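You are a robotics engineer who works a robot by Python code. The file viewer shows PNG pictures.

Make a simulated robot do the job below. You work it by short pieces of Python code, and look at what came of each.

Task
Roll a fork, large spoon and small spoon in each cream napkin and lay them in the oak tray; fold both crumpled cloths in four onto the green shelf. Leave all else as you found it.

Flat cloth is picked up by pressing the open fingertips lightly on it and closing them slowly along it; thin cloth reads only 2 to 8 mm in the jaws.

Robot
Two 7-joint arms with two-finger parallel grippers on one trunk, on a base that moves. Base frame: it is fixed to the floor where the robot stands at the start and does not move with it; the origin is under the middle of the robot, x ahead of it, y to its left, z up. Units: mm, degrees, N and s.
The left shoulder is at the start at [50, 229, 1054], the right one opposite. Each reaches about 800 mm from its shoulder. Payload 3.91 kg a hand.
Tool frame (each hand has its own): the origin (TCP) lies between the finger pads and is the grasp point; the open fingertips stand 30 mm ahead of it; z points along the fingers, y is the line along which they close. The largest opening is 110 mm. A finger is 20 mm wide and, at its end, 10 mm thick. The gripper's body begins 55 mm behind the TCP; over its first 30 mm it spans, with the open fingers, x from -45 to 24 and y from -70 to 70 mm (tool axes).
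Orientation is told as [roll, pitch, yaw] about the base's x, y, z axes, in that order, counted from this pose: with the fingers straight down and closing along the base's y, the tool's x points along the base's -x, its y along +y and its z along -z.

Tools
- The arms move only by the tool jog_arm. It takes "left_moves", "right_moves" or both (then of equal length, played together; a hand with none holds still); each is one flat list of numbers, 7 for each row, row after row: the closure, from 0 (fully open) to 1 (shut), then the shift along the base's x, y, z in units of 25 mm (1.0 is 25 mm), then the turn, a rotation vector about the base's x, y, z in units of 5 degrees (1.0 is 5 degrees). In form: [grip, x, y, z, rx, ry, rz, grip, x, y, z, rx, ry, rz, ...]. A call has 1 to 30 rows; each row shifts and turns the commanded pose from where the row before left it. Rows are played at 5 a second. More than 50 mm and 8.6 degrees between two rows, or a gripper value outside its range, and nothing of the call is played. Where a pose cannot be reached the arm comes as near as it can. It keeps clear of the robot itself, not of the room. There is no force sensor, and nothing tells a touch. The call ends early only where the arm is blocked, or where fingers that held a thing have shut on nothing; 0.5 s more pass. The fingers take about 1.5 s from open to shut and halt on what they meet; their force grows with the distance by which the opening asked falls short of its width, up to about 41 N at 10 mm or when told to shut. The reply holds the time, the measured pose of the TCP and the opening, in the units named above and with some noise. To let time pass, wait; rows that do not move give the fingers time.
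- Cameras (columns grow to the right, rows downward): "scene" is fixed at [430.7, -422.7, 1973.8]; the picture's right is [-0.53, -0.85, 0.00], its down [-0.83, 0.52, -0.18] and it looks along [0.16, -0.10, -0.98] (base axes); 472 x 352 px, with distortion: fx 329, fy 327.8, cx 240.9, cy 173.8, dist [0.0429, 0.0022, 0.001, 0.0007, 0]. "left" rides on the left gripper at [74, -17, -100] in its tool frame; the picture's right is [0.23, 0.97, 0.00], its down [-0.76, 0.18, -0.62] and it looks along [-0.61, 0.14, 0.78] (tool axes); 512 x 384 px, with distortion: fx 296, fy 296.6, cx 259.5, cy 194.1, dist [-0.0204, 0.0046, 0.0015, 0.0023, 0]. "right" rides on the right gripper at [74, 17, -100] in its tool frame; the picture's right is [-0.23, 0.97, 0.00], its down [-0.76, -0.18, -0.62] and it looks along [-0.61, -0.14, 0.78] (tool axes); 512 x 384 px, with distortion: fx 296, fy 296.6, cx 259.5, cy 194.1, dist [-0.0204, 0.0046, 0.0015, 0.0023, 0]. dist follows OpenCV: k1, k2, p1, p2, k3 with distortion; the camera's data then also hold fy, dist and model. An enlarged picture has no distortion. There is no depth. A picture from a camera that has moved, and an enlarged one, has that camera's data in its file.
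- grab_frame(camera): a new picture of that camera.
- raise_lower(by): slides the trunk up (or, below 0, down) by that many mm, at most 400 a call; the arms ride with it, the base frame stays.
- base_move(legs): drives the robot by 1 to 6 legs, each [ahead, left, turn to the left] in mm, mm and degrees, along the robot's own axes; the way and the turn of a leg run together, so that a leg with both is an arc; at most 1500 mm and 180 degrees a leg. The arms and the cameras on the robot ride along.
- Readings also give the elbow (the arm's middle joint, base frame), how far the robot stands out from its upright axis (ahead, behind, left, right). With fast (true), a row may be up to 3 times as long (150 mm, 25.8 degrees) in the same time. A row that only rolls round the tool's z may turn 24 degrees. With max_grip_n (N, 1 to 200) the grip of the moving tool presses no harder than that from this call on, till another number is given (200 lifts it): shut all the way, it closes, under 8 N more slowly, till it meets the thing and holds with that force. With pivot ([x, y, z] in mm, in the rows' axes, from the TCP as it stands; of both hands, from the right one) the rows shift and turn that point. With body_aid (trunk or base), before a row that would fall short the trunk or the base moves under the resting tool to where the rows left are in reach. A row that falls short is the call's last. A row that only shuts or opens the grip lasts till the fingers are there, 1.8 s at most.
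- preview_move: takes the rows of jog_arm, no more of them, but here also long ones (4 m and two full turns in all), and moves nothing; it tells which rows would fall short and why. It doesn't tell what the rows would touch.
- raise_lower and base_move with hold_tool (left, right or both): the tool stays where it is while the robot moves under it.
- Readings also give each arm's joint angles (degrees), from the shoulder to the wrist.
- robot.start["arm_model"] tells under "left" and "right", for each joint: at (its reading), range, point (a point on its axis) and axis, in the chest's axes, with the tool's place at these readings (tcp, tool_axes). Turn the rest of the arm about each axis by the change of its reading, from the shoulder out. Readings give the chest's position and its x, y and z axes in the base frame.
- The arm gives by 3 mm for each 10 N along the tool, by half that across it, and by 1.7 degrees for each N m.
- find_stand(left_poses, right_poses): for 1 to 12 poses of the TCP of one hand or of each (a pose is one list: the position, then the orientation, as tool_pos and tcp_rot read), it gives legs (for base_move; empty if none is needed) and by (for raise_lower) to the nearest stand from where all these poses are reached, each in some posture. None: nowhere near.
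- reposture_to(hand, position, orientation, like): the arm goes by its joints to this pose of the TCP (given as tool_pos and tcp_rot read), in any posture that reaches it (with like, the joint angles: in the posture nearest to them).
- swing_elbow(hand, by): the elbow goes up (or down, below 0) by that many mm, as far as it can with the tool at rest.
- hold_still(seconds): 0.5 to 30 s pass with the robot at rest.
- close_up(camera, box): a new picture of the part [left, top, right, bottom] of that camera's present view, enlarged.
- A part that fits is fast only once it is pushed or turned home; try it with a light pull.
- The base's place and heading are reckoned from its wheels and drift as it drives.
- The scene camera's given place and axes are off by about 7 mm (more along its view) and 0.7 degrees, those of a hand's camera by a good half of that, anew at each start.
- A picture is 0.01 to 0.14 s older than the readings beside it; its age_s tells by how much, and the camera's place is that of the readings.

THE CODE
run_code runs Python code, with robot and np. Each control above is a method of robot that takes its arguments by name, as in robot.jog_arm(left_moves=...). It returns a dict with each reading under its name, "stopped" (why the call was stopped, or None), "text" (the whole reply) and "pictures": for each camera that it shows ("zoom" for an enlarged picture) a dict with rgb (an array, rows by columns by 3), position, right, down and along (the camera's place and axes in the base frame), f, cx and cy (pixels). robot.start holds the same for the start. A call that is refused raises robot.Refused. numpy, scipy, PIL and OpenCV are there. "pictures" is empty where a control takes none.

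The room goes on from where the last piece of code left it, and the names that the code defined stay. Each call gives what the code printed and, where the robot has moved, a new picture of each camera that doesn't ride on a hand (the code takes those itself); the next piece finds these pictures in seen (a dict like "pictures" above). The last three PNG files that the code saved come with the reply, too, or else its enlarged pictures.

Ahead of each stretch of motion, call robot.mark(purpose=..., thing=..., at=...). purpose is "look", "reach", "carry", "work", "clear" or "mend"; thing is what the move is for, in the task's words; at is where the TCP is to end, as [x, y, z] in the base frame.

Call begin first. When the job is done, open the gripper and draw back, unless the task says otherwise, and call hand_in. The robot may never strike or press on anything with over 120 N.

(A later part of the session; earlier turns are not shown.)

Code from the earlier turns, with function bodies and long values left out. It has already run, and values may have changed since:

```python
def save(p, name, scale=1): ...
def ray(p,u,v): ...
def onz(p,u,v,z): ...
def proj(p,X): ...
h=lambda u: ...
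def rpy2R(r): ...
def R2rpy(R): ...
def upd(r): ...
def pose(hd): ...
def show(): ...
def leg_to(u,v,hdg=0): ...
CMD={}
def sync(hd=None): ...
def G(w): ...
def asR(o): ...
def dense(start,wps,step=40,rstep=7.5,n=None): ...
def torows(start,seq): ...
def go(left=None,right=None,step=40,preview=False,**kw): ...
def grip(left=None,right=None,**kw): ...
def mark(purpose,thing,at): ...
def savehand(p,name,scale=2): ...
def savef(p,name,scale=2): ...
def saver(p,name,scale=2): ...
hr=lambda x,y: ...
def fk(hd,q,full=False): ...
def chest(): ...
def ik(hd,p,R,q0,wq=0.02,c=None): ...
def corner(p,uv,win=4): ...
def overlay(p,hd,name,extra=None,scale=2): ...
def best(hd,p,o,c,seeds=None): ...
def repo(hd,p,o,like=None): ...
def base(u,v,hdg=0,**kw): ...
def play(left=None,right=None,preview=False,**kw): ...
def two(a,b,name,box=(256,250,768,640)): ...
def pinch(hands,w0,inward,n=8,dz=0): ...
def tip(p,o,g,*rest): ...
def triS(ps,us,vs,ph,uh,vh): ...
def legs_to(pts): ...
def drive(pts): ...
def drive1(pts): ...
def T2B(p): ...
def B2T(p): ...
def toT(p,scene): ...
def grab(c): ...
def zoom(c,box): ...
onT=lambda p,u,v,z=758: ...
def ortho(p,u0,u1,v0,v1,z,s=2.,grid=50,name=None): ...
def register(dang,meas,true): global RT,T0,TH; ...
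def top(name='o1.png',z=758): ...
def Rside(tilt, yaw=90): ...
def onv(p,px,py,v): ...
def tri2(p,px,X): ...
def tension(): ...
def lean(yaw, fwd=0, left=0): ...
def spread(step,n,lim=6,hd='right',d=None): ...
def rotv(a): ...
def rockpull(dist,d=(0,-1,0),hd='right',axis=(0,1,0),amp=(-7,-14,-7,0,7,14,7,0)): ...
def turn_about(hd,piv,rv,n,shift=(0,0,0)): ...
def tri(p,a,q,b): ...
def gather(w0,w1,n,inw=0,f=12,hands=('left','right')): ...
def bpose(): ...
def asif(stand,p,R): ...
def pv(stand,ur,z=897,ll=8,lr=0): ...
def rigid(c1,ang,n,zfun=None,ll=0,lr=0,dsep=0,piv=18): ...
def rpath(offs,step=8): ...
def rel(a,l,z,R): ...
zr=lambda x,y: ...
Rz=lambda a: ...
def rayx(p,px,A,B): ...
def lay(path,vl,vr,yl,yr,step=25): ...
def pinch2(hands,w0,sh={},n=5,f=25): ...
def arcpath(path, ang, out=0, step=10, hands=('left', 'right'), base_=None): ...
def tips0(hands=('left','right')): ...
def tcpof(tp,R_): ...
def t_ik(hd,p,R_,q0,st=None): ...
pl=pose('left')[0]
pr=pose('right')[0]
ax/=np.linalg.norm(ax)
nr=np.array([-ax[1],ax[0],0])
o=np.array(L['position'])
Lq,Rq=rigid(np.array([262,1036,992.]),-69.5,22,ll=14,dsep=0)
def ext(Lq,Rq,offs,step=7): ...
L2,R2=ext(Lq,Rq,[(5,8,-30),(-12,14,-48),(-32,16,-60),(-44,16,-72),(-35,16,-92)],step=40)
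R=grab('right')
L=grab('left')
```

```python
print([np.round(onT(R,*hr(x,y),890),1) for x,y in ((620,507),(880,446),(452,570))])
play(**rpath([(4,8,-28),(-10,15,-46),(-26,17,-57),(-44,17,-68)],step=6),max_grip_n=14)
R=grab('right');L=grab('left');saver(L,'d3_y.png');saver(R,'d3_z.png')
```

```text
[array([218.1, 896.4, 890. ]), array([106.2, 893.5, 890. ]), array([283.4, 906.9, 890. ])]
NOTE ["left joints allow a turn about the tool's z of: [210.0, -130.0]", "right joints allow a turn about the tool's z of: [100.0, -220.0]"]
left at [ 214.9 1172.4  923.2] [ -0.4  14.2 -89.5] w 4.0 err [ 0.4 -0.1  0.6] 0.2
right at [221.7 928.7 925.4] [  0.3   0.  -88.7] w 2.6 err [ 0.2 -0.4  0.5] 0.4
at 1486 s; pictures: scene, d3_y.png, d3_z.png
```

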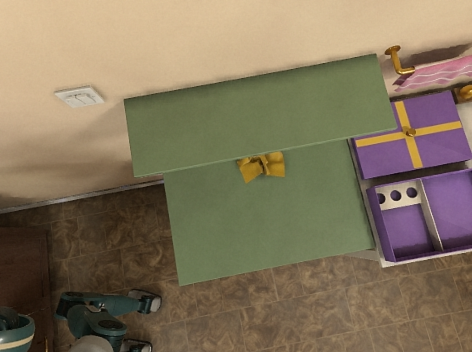

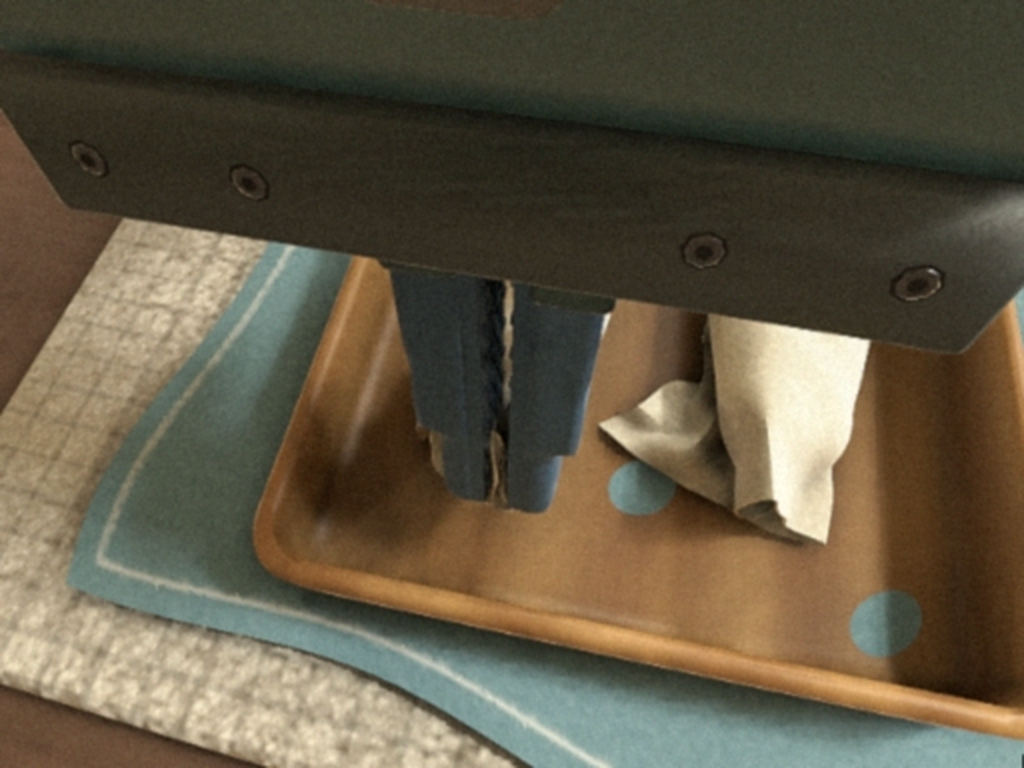

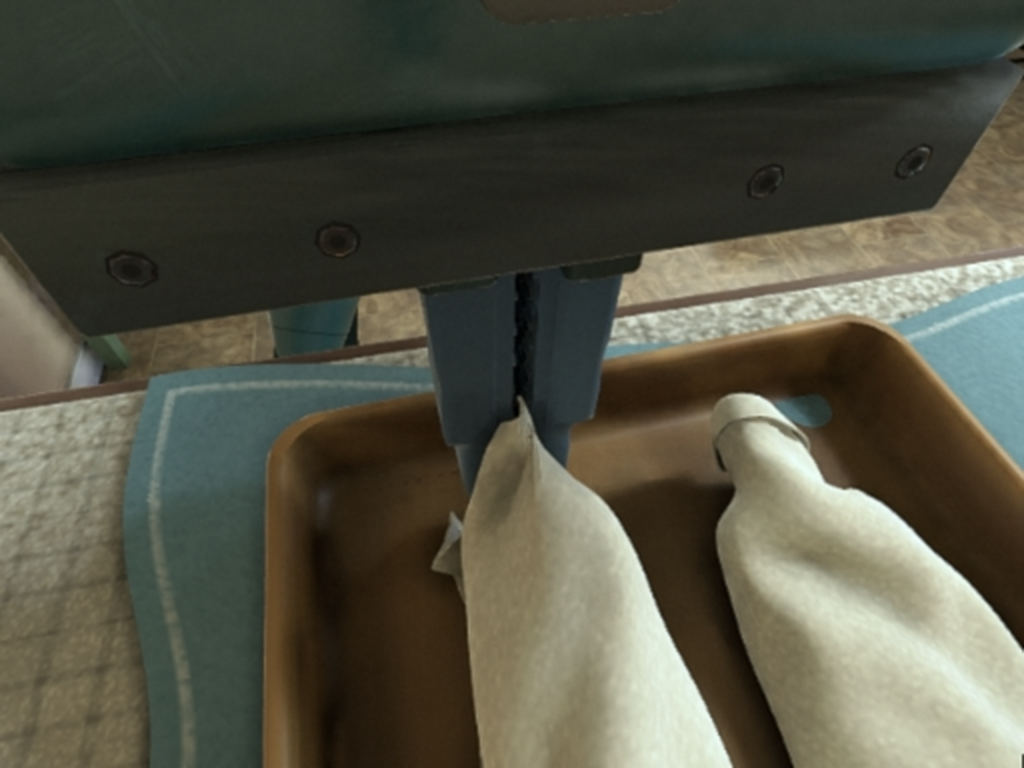

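```python
play(**rpath([(-1,0,-11),(4,0,-24)],step=5),max_grip_n=14)
mark('clear','rolled napkin in the tray',(222,1052,990))
gather({'left':4,'right':4},26,3,f=14) if False else grip(left=G(26),right=G(26))
R=grab('right');L=grab('left');two(L,R,'d4_a.png')
pl,Rl_,_=CMD['left'];pr,Rr_,_=CMD['right']
go(left=[(pl+np.array([0,2,25]),Rl_,G(26),10),(pl+np.array([0,-8,70]),Rl_,G(30),25)],
   right=[(pr+np.array([0,-2,25]),Rr_,G(26),10),(pr+np.array([0,0,75]),Rr_,G(30),25)])
R=grab('right');L=grab('left');saver(L,'d4_b.png');saver(R,'d4_c.png')
```

```text
NOTE ["left joints allow a turn about the tool's z of: [210.0, -130.0]", "right joints allow a turn about the tool's z of: [120.0, -220.0]"]
left at [ 218.9 1173.   899. ] [ -0.4  14.3 -89.6] w 4.0 err [0.3 0.5 0.4] 0.3
right at [225.4 929.4 901.9] [  0.3   0.1 -89.2] w 2.6 err [-0.2  0.3  1. ] 0.2
NOTE ["left joints allow a turn about the tool's z of: [210.0, -130.0]", "right joints allow a turn about the tool's z of: [120.0, -220.0]"]
left at [ 218.8 1172.9  899. ] [ -0.4  14.3 -89.5] w 26.1 err [0.3 0.4 0.4] 0.2
right at [225.3 929.2 902. ] [  0.3   0.1 -89.2] w 25.7 err [-0.3  0.1  1.1] 0.2
NOTE ["left joints allow a turn about the tool's z of: [210.0, -130.0]", "right joints allow a turn about the tool's z of: [100.0, -220.0]"]
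left at [ 218.  1165.3  968.8] [ -0.3  14.3 -89.4] w 29.0 err [-0.6  0.8  0.2] 0.1
right at [226.  928.6 977.1] [  0.3   0.1 -89.2] w 28.7 err [ 0.4 -0.5  1.2] 0.2
at 1490 s; pictures: scene, d4_a.png, d4_b.png, d4_c.png
```

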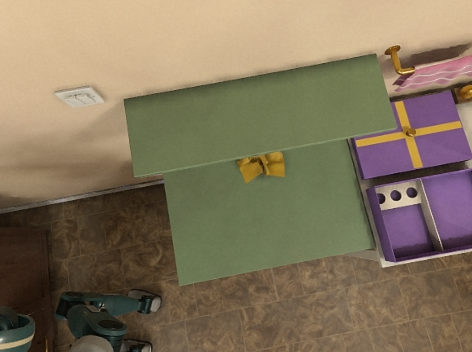

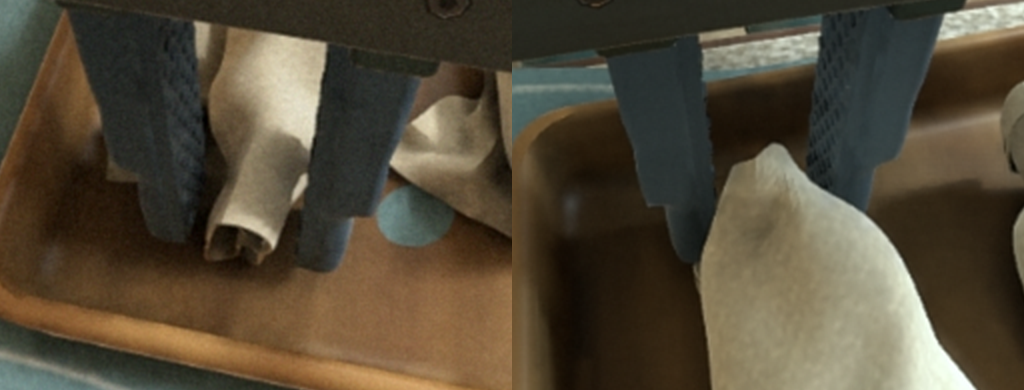

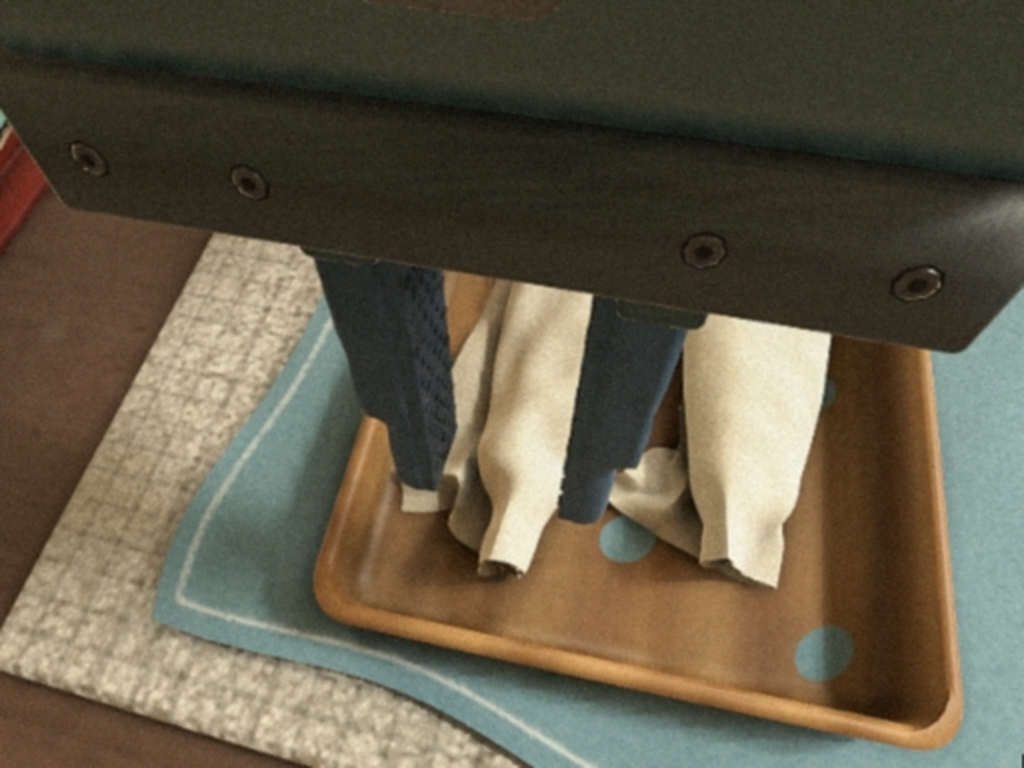

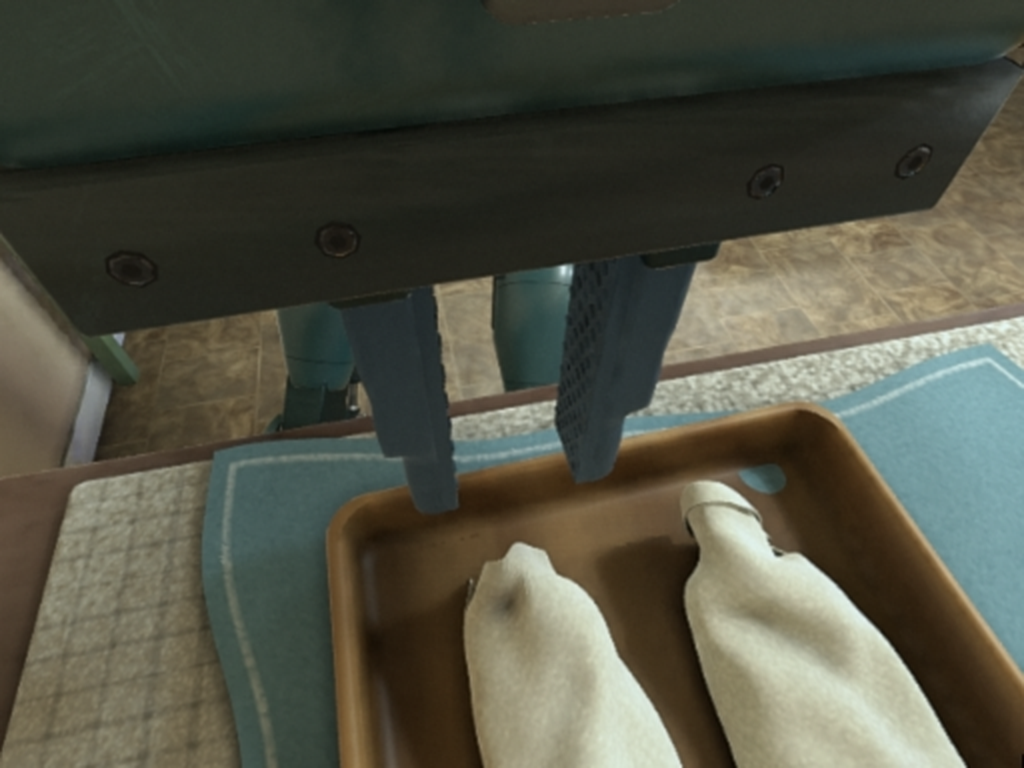

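```python
Z=zoom('right',(215,55,305,122)); saver(Z,'d4_d.png',2)
Z2=zoom('right',(90,70,190,145)); saver(Z2,'d4_e.png',2)
Z3=zoom('left',(200,80,330,178)); saver(Z3,'d4_f.png',2)
```

```text
at 1490 s; pictures: d4_d.png, d4_e.png, d4_f.png
```

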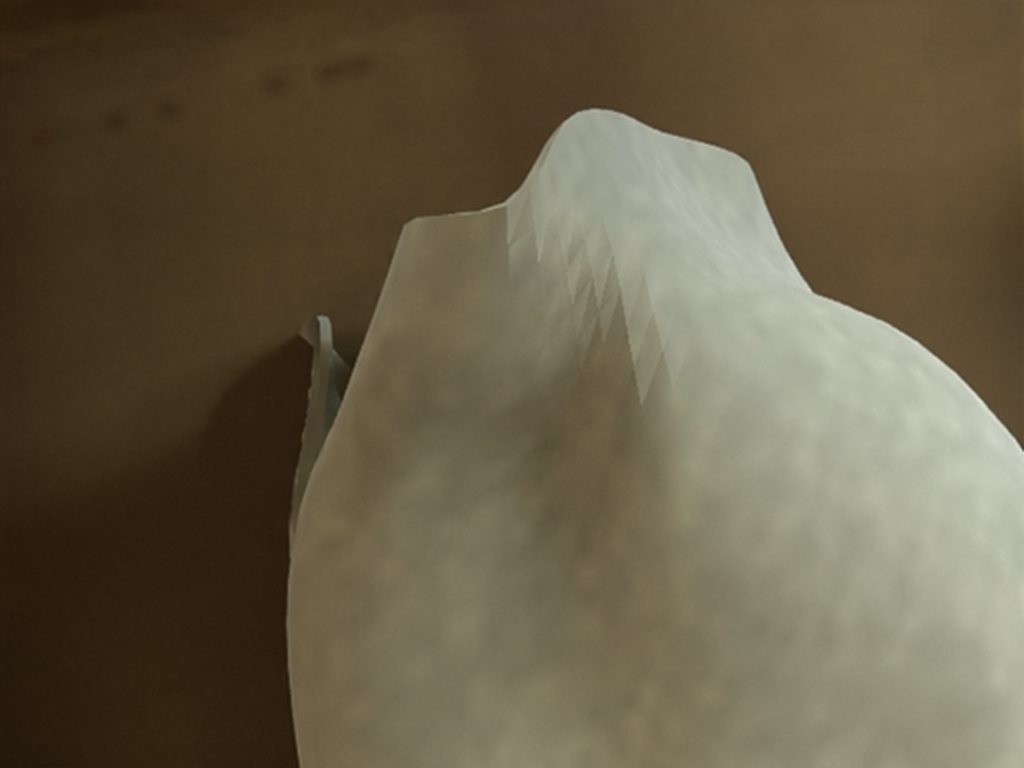

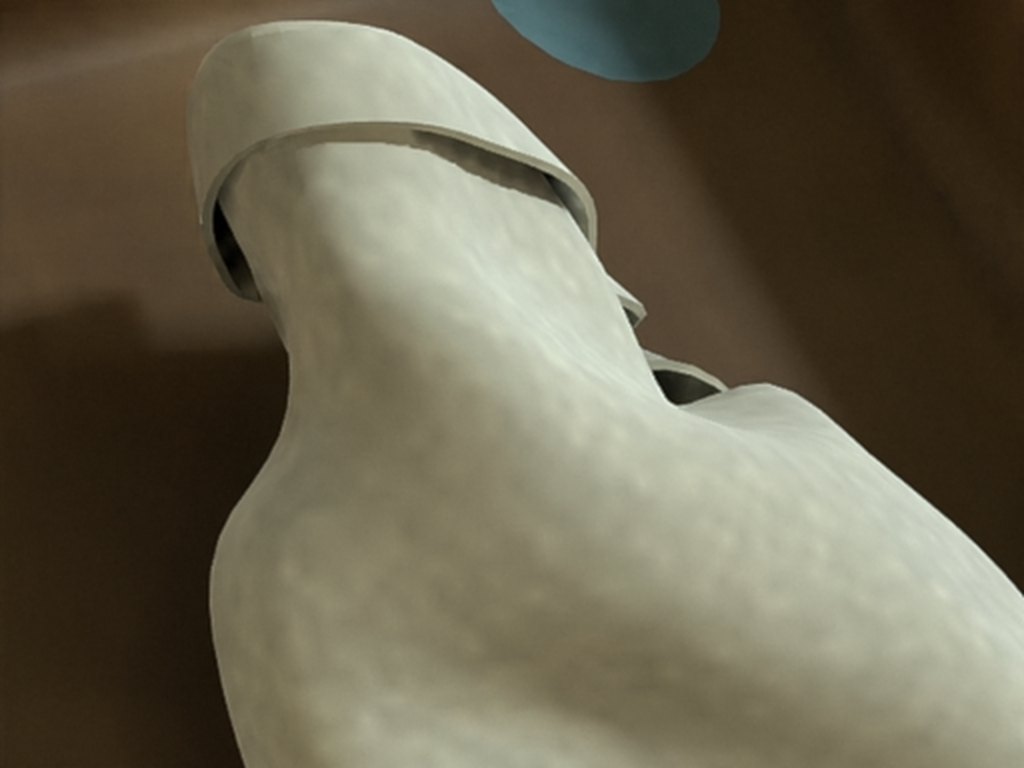

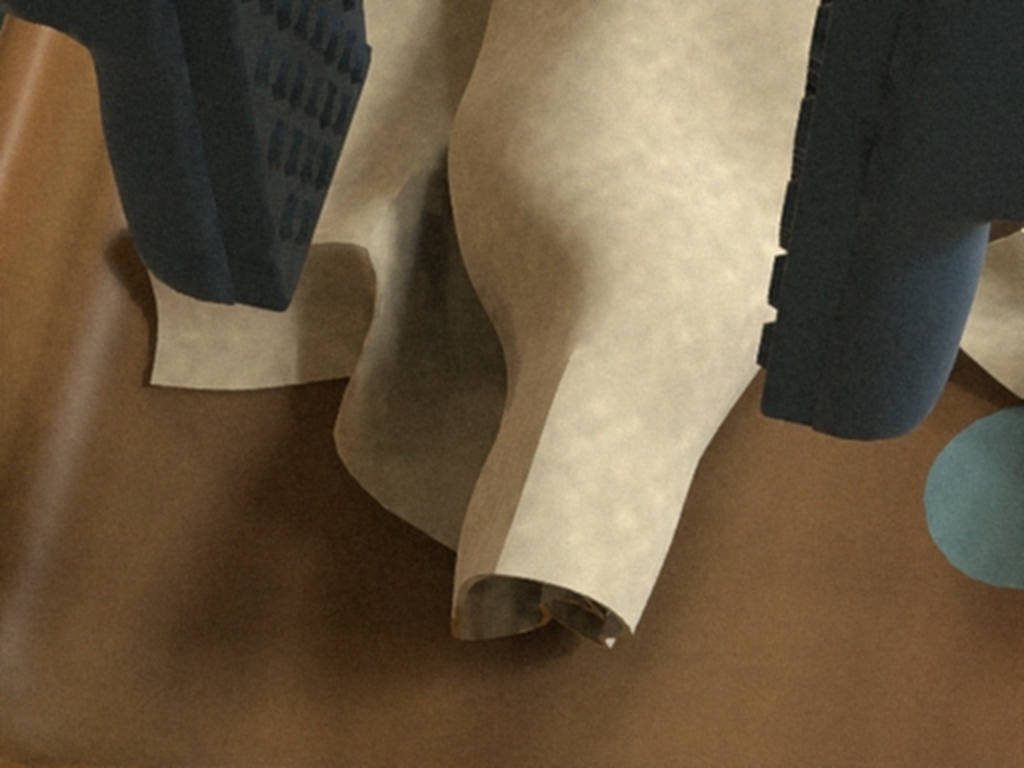

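```python
mark('clear','oak tray',(300,850,1000))
pL,RL=rel(430,130,1000,lean(190,10)); pR,RR=rel(430,-130,1000,lean(175,10))
print(pL,pR)
go(left=[((222,1075,1020),lean(265,0,8),G(30),35)],right=[((330,880,1010),lean(260,0,0),G(30),40)])
L=grab('left');saver(L,'d4_g.png')
go(left=[(pL,RL,G(30),40)],right=[(pR,RR,G(30),40)])
L=grab('left');saver(L,'d4_h.png')
```

```text
[ 242.4  902.7 1000. ] [ 487.1  814.6 1000. ]
NOTE ["left joints allow a turn about the tool's z of: [220.0, -130.0]", "right joints allow a turn about the tool's z of: [140.0, -230.0]"]
left at [ 222.4 1075.3 1020.2] [ -0.9   8.  -95.2] w 29.0 err [0.4 0.3 0.2] 0.2
right at [ 329.9  879.1 1010.7] [  -0.2    0.1 -100.1] w 28.7 err [-0.1 -0.9  0.7] 0.2
NOTE ["left joints allow a turn about the tool's z of: [250.0, -110.0]", "right joints allow a turn about the tool's z of: [120.0, -240.0]"]
left at [ 242.6  903.2 1000.1] [  1.9  10.2 -99.5] w 29.0 err [0.2 0.5 0.1] 0.4
right at [ 487.   813.9 1000.7] [  -1.2   10.1 -114.9] w 28.7 err [-0.1 -0.7  0.7] 0.3
at 1493 s; pictures: scene, d4_g.png, d4_h.png
```

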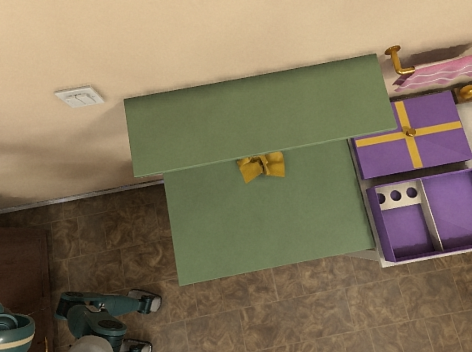

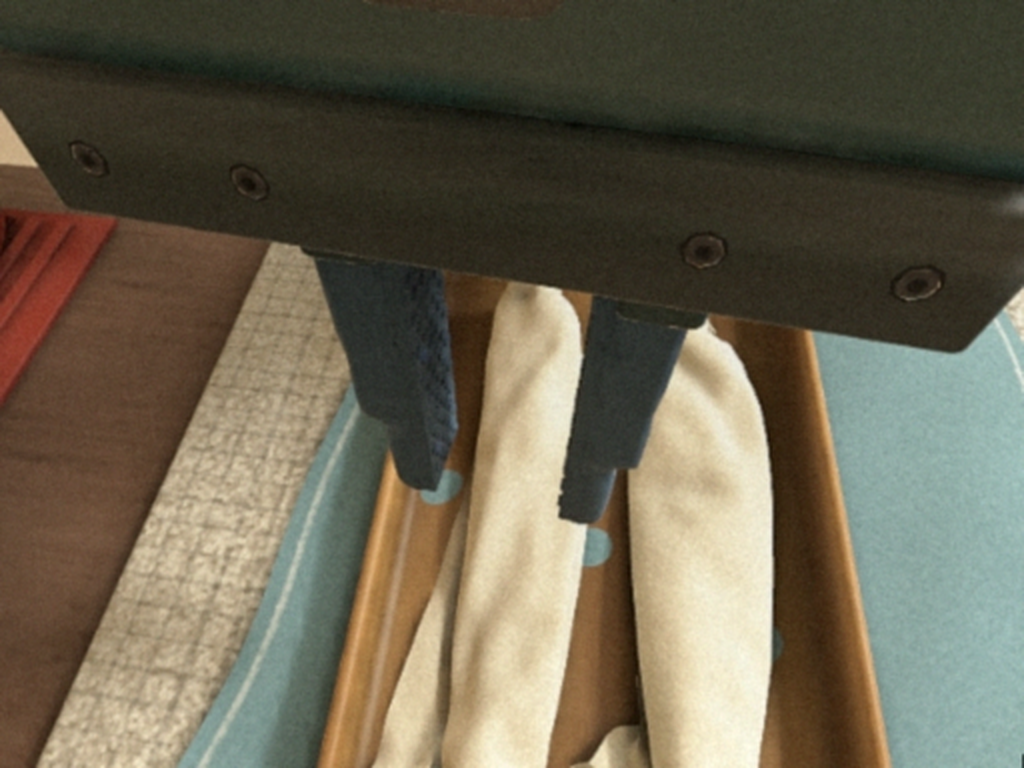

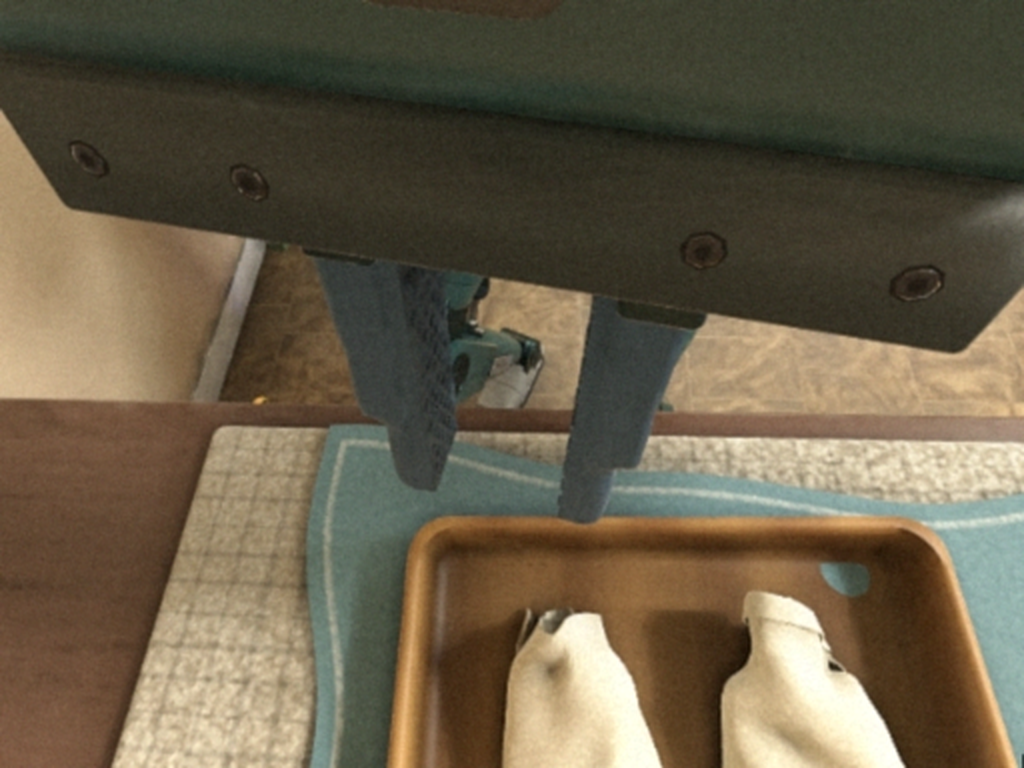

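```python
mark('reach','yellow crumpled cloth',(750,-360,800))
drive1([(60,130,48)])
drive1([(125,-360,0)])
L=grab('left');R=grab('right');saver(L,'d4_i.png');saver(R,'d4_j.png')
```

```text
left [257.  533.5 999.7] [   1.8   10.  -122.4] w 29.0 q [128.1, 35.8, -110.8, 108.8, -69.8, 79.7, 77.1] elb [ -55.6  586.4 1209.1]
right [ 447.3  357.4 1000.7] [  -1.1   10.  -137.7] w 28.7 q [134.6, 33.5, -118.8, 108.9, -64.9, 74.2, 69.5] elb [ 510.4   47.9 1234. ]
base [ 56.6 126.1] 47.2 chest z 1053.1 t 1495.4 stopped None out [510.0, 300.0, 460.0, 460.0]
left [ 562.3 -238.7 1000. ] [   1.8   10.  -171.4] w 29.0 q [128.1, 35.8, -110.8, 108.8, -69.8, 79.8, 77.1] elb [ 397.6   32.4 1209. ]
right [ 554.2 -497.5 1000.6] [ -1.1  10.  173.4] w 28.7 q [134.6, 33.5, -118.8, 108.9, -64.9, 74.2, 69.5] elb [ 361.3 -747.7 1234.3]
base [ 126.7 -352.6] -1.8 chest z 1053.2 t 1500.1 stopped None out [510.0, 300.0, 460.0, 460.0]
at 1500 s; pictures: scene, d4_i.png, d4_j.png
```

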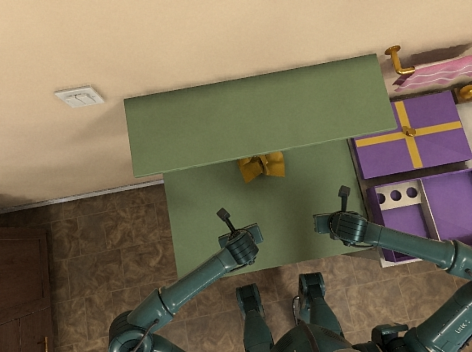

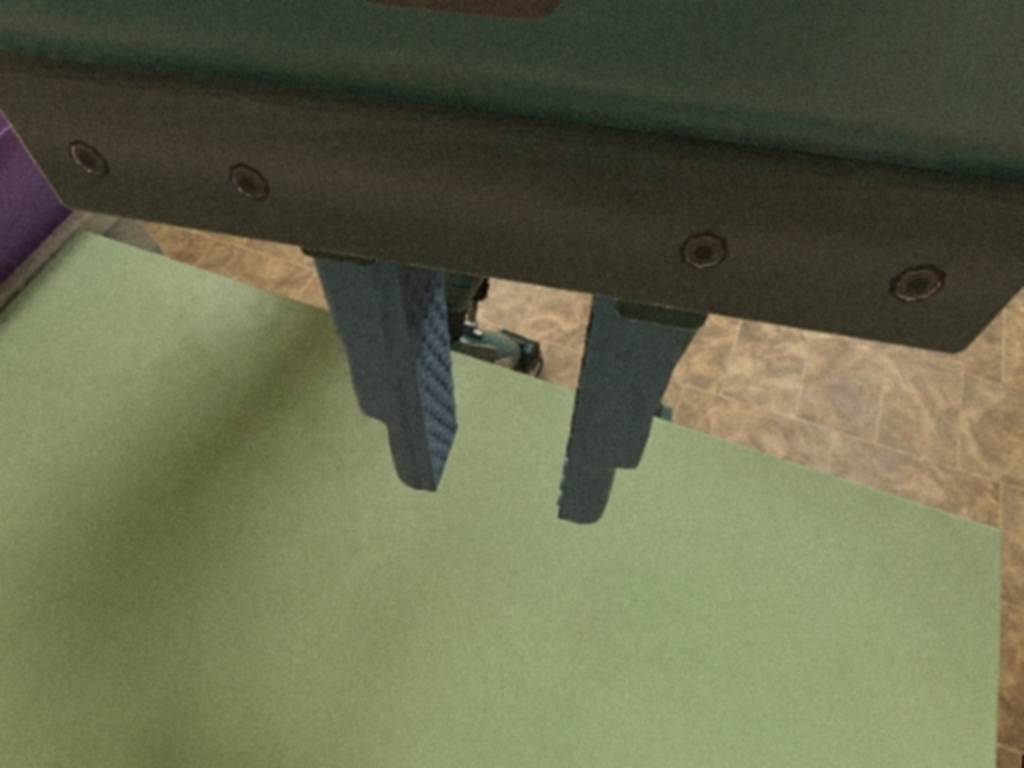

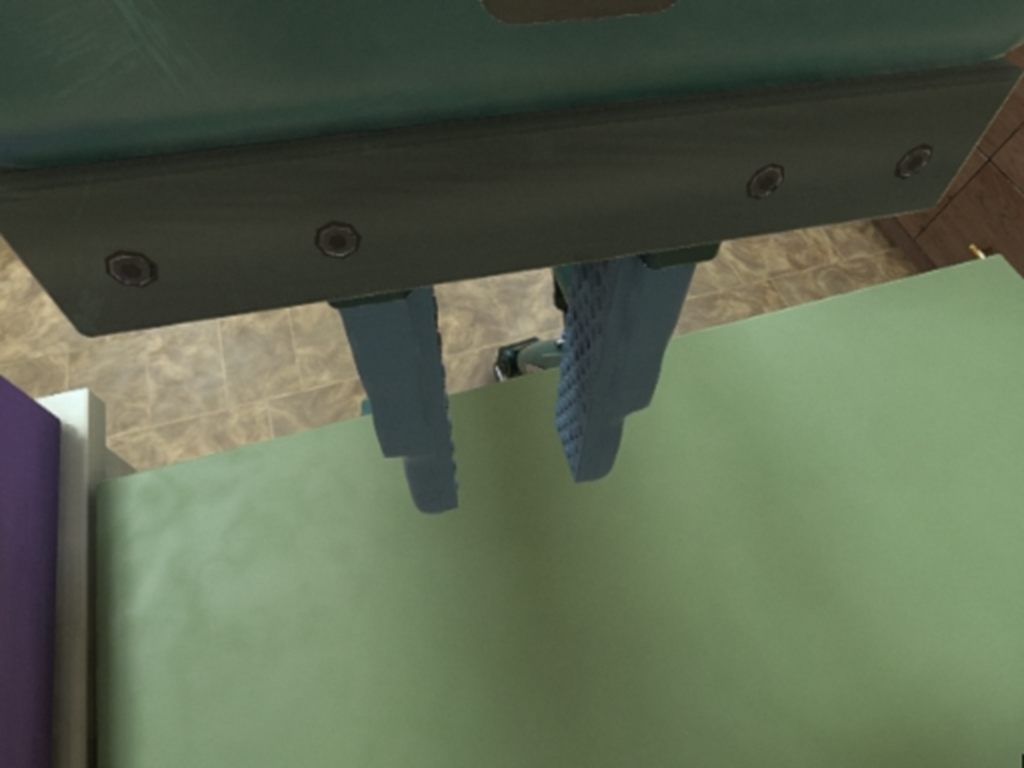

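```python
a=onT(L,*hr(1001,531),759);b=onT(L,*hr(84,232),759);c=onT(R,*hr(1000,254),759);d=onT(R,*hr(97,484),759)
print(a,b,c,d)
print(np.degrees(np.arctan2(-(a-b)[0],(a-b)[1])),np.degrees(np.arctan2(-(c-d)[0],(c-d)[1])),np.degrees(np.arctan2(-(a-d)[0],(a-d)[1])))
S=grab('scene')
print(onT(S,179,285,759),onT(S,375,250,759))
```

```text
[440.7   3.4 759. ] [ 424.4 -692.8  759. ] [443.2   0.1 759. ] [ 423.6 -695.3  759. ]
-1.3369720631437338 -1.6173219208598946 -1.4048665570424232
[437.7  11.2 759. ] [ 425.3 -694.3  759. ]
at 1500 s; pictures: none, as the robot has not moved
```

```python
Za=zoom('scene',(160,265,200,295));Zb=zoom('scene',(355,235,395,265))
ortho(Za,410,470,-40,40,759,8,grid=10,name='d4_k.png')
ortho(Zb,400,460,-730,-650,759,8,grid=10,name='d4_l.png')
```

```text
at 1500 s; pictures: d4_k.png, d4_l.png
```

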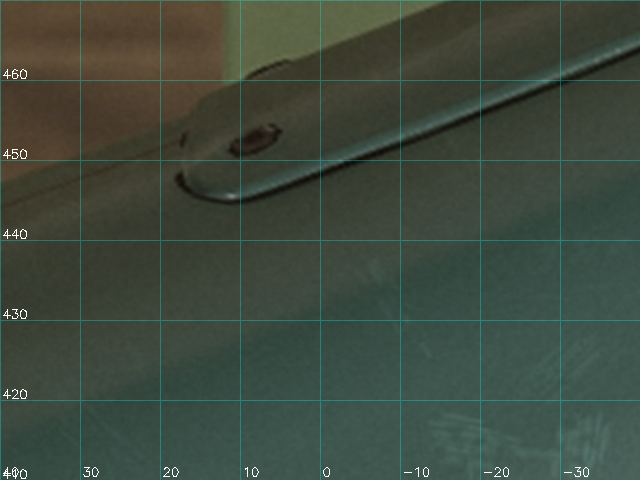

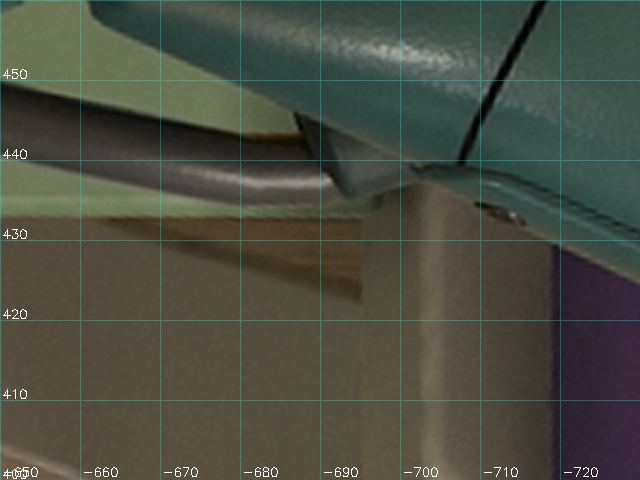

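```python
register(-1.15,(442,2),(437,6))
show()
Z=zoom('scene',(225,140,300,196))
ortho(Z,720,860,-470,-250,761,4.5,grid=20,name='d4_m.png')
```

```text
left [ 562.1 -232.2 1000. ] [   1.8   10.  -170.2] w 29.0 q [128.1, 35.8, -110.8, 108.8, -69.8, 79.8, 77.1] elb [ 392.    35.5 1209. ]
right [ 559.2 -491.2 1000.6] [ -1.1  10.  174.6] w 28.7 q [134.6, 33.5, -118.8, 108.9, -64.9, 74.2, 69.5] elb [ 371.4 -745.2 1234.3]
base [ 128.8 -354.9] -0.6 chest z 1053.2 t 1500.1 stopped None out [510.0, 300.0, 460.0, 460.0]
at 1500 s; pictures: d4_m.png
```

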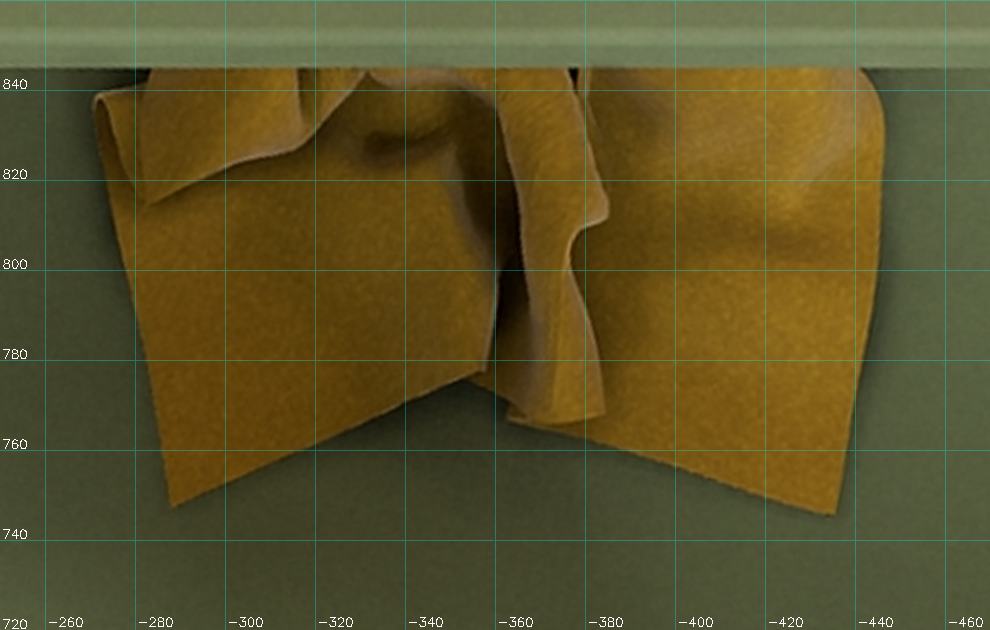

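```python
mark('reach','front corners of yellow cloth',(760,-300,790))
RLy=Rz(20)@lean(180,13); RRy=Rz(-14)@lean(180,13)
go(left=[((640,-270,880),lean(196,12),G(28),40),(tcpof((755,-298,800),RLy),RLy,G(28),35)],
   right=[((640,-495,880),lean(170,12),G(28),40),(tcpof((735,-490,815),RRy),RRy,G(28),35)])
L=grab('left');R=grab('right');saver(L,'d4_n.png');saver(R,'d4_o.png')
ortho(L,700,840,-400,-250,760,5,grid=10,name='d4_p.png')
```

```text
NOTE ["left joints allow a turn about the tool's z of: [240.0, -100.0]", "right joints allow a turn about the tool's z of: [110.0, -230.0]"]
left at [ 748.6 -300.3  828.7] [  -0.3   12.9 -160.2] w 29.0 err [-0.1 -0.  -0.5] 0.4
right at [ 728.6 -487.6  844.1] [  0.2  12.7 166.2] w 28.7 err [ 0.1  0.8 -0.1] 0.4
at 1502 s; pictures: scene, d4_n.png, d4_o.png, d4_p.png
```

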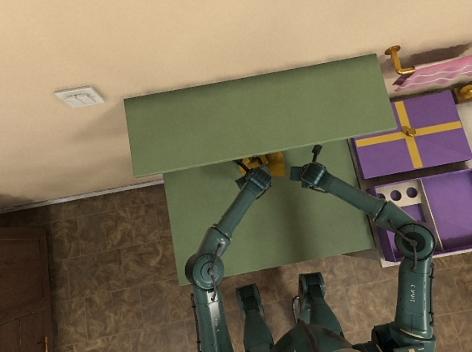

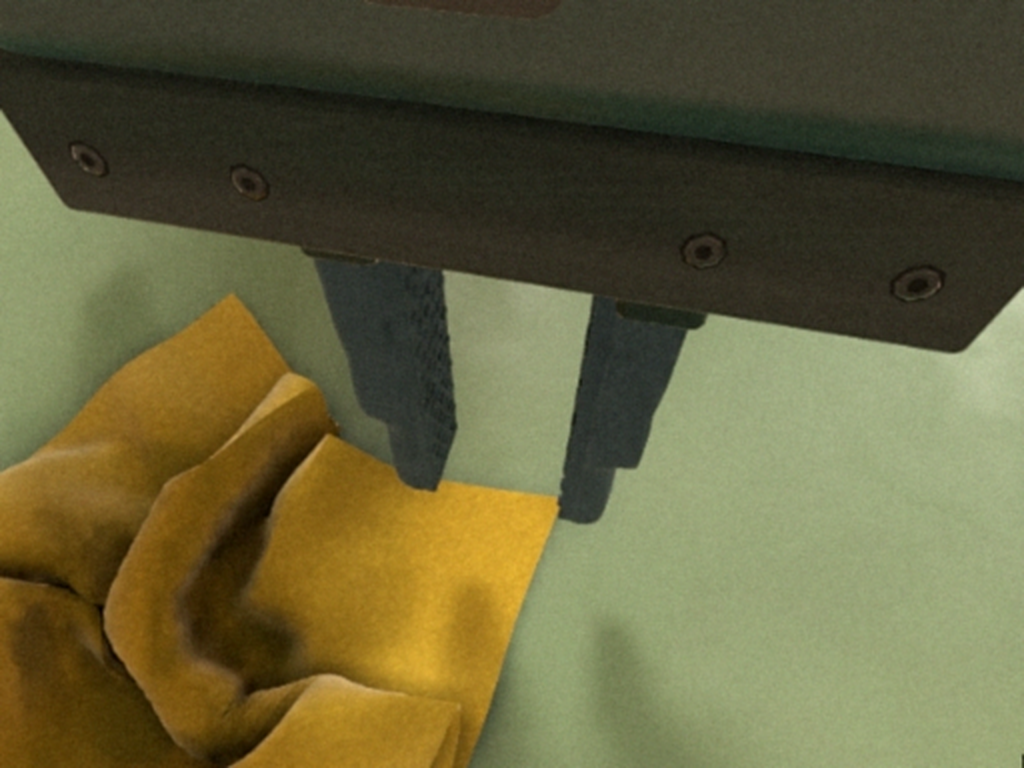

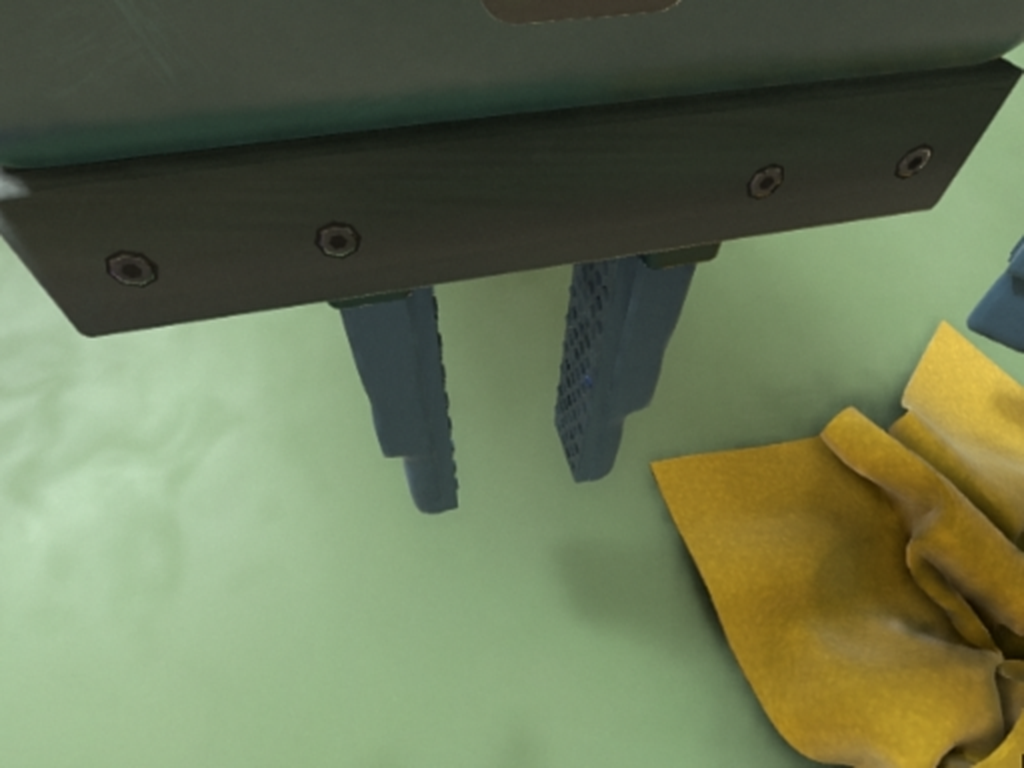

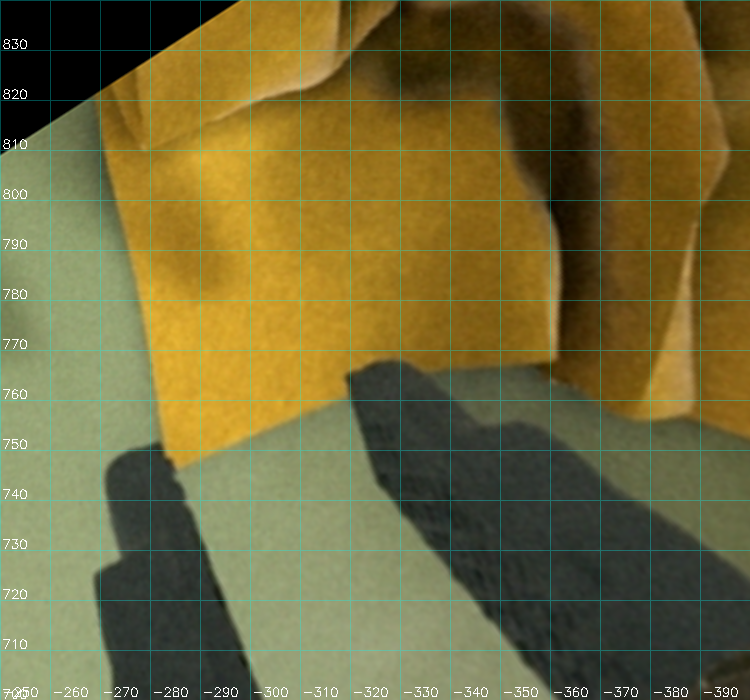

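```python
print(onT(R,*hr(651,464),760))
go(left=[(tcpof((763,-296,775),RLy),RLy,G(28),15),(tcpof((763.5,-296,760.4),RLy),RLy,G(28),8)])
pinch2(['left'],28,{},n=5)
L=grab('left')
mark('work','open out yellow cloth',(740,-258,800))
go(left=[(tcpof((758,-285,770),RLy),RLy,1.0,8),(tcpof((745,-258,772),RLy),RLy,1.0,10)])
R=grab('right');two(L,R,'d4_q.png');saver(R,'d4_r.png')
```

```text
[ 742.8 -432.7  760. ]
NOTE ["left joints allow a turn about the tool's z of: [230.0, -110.0]"]
left at [ 757.4 -298.3  792.1] [  -0.1   13.1 -160.2] w 26.1 err [ 0.3 -0.   2.5] 0.3
NOTE ["left joints allow a turn about the tool's z of: [230.0, -110.0]"]
left at [ 757.3 -297.8  792.1] [   0.2   13.  -159.8] w 2.0 err [0.1 0.5 2.5] 0.3
NOTE ["left joints allow a turn about the tool's z of: [240.0, -100.0]"]
left at [ 738.3 -259.8  801.1] [   0.    12.9 -159.7] w 2.0 err [-0.3  0.5 -0.1] 0.4
at 1512 s; pictures: scene, d4_q.png, d4_r.png
```

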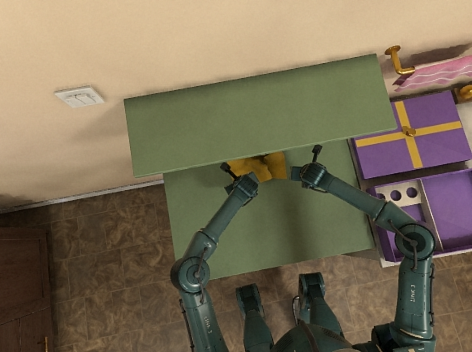

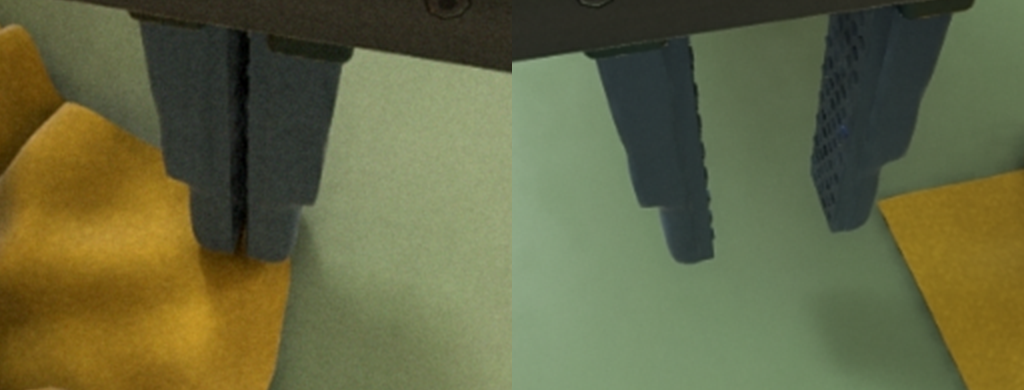

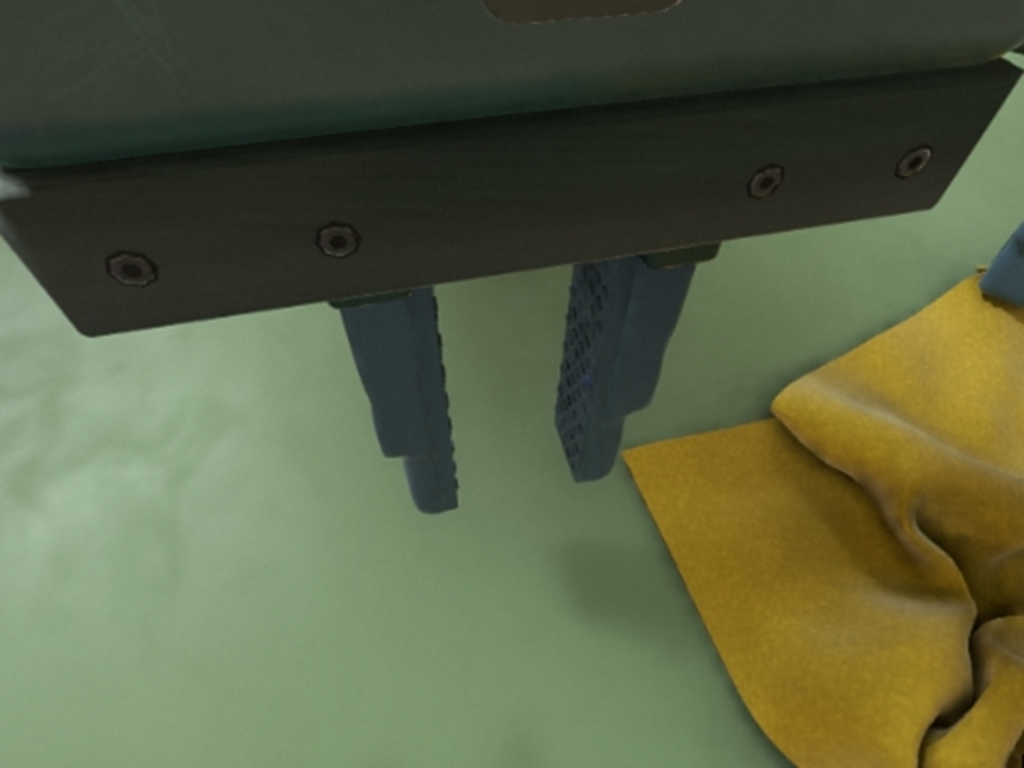

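```python
c=onT(R,*hr(622,451),760);e=onT(R,*hr(730,427),761);s=onT(R,*hr(690,600),760)
e1=(e-c)[:2];e1/=np.linalg.norm(e1);e2=np.array([e1[1],-e1[0]]);print(c,e1,e2,(s-c)[:2]/np.linalg.norm((s-c)[:2]))
pc=c[:2]+17*e1+12*e2;yw=np.degrees(np.arctan2(e2[1],e2[0]));print(pc,yw)
RRy=Rz(yw)@lean(180,13)
mark('reach','right front corner of yellow cloth',(pc[0]-6,pc[1],793))
go(right=[(tcpof((pc[0]-2,pc[1]-4,785),RRy),RRy,G(27),25),(tcpof((pc[0],pc[1],763.6),RRy),RRy,G(27),8)])
pinch2(['right'],27,{},n=5)
R=grab('right');L=grab('left');two(L,R,'d4_s.png')
```

```text
[ 733.9 -439.5  760. ] [0.2 1. ] [ 1.  -0.2] [ 1.  -0.1]
[ 749.6 -425.8] -13.711285829500568
NOTE ["right joints allow a turn about the tool's z of: [110.0, -230.0]"]
right at [ 743.3 -422.9  795.1] [  0.1  12.9 166.2] w 25.7 err [0.2 1.3 2.3] 0.2
NOTE ["right joints allow a turn about the tool's z of: [110.0, -230.0]"]
right at [ 743.  -423.4  795.1] [ -0.3  13.2 166.3] w 0.0 err [-0.1  0.8  2.3] 0.4
at 1517 s; pictures: scene, d4_s.png
```

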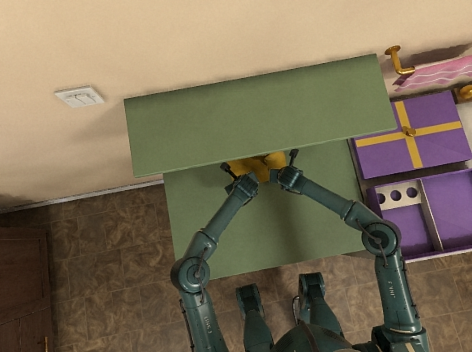

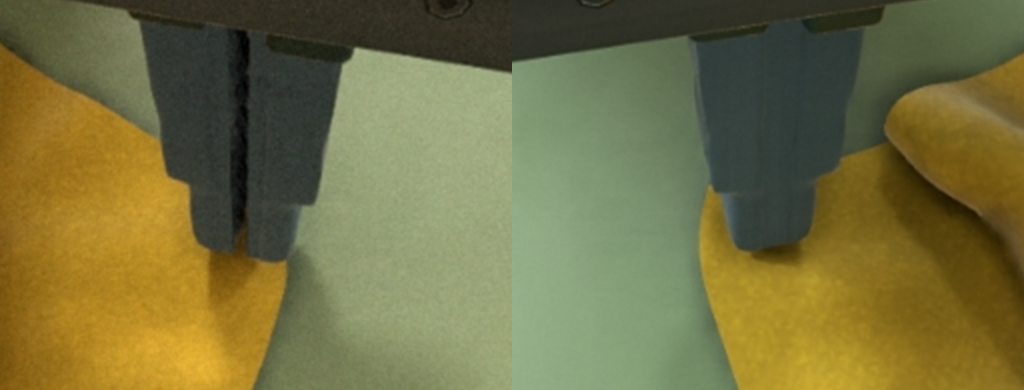

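```python
mark('mend','right front corner of yellow cloth',(743,-425,793))
go(right=[(tcpof((pc[0]-2,pc[1]-2,774),RRy),RRy,1.0,10),(tcpof((pc[0]-6,pc[1]-4,792),RRy),RRy,G(32),10)])
R=grab('right');saver(R,'d4_t.png')
ortho(R,700,820,-480,-350,760,6,grid=10,name='d4_u.png')
```

```text
NOTE ["right joints allow a turn about the tool's z of: [110.0, -230.0]"]
right at [ 737.9 -427.5  820.7] [  0.1  12.8 166.4] w 32.0 err [ 0.8  0.7 -0.5] 0.2
at 1519 s; pictures: scene, d4_t.png, d4_u.png
```

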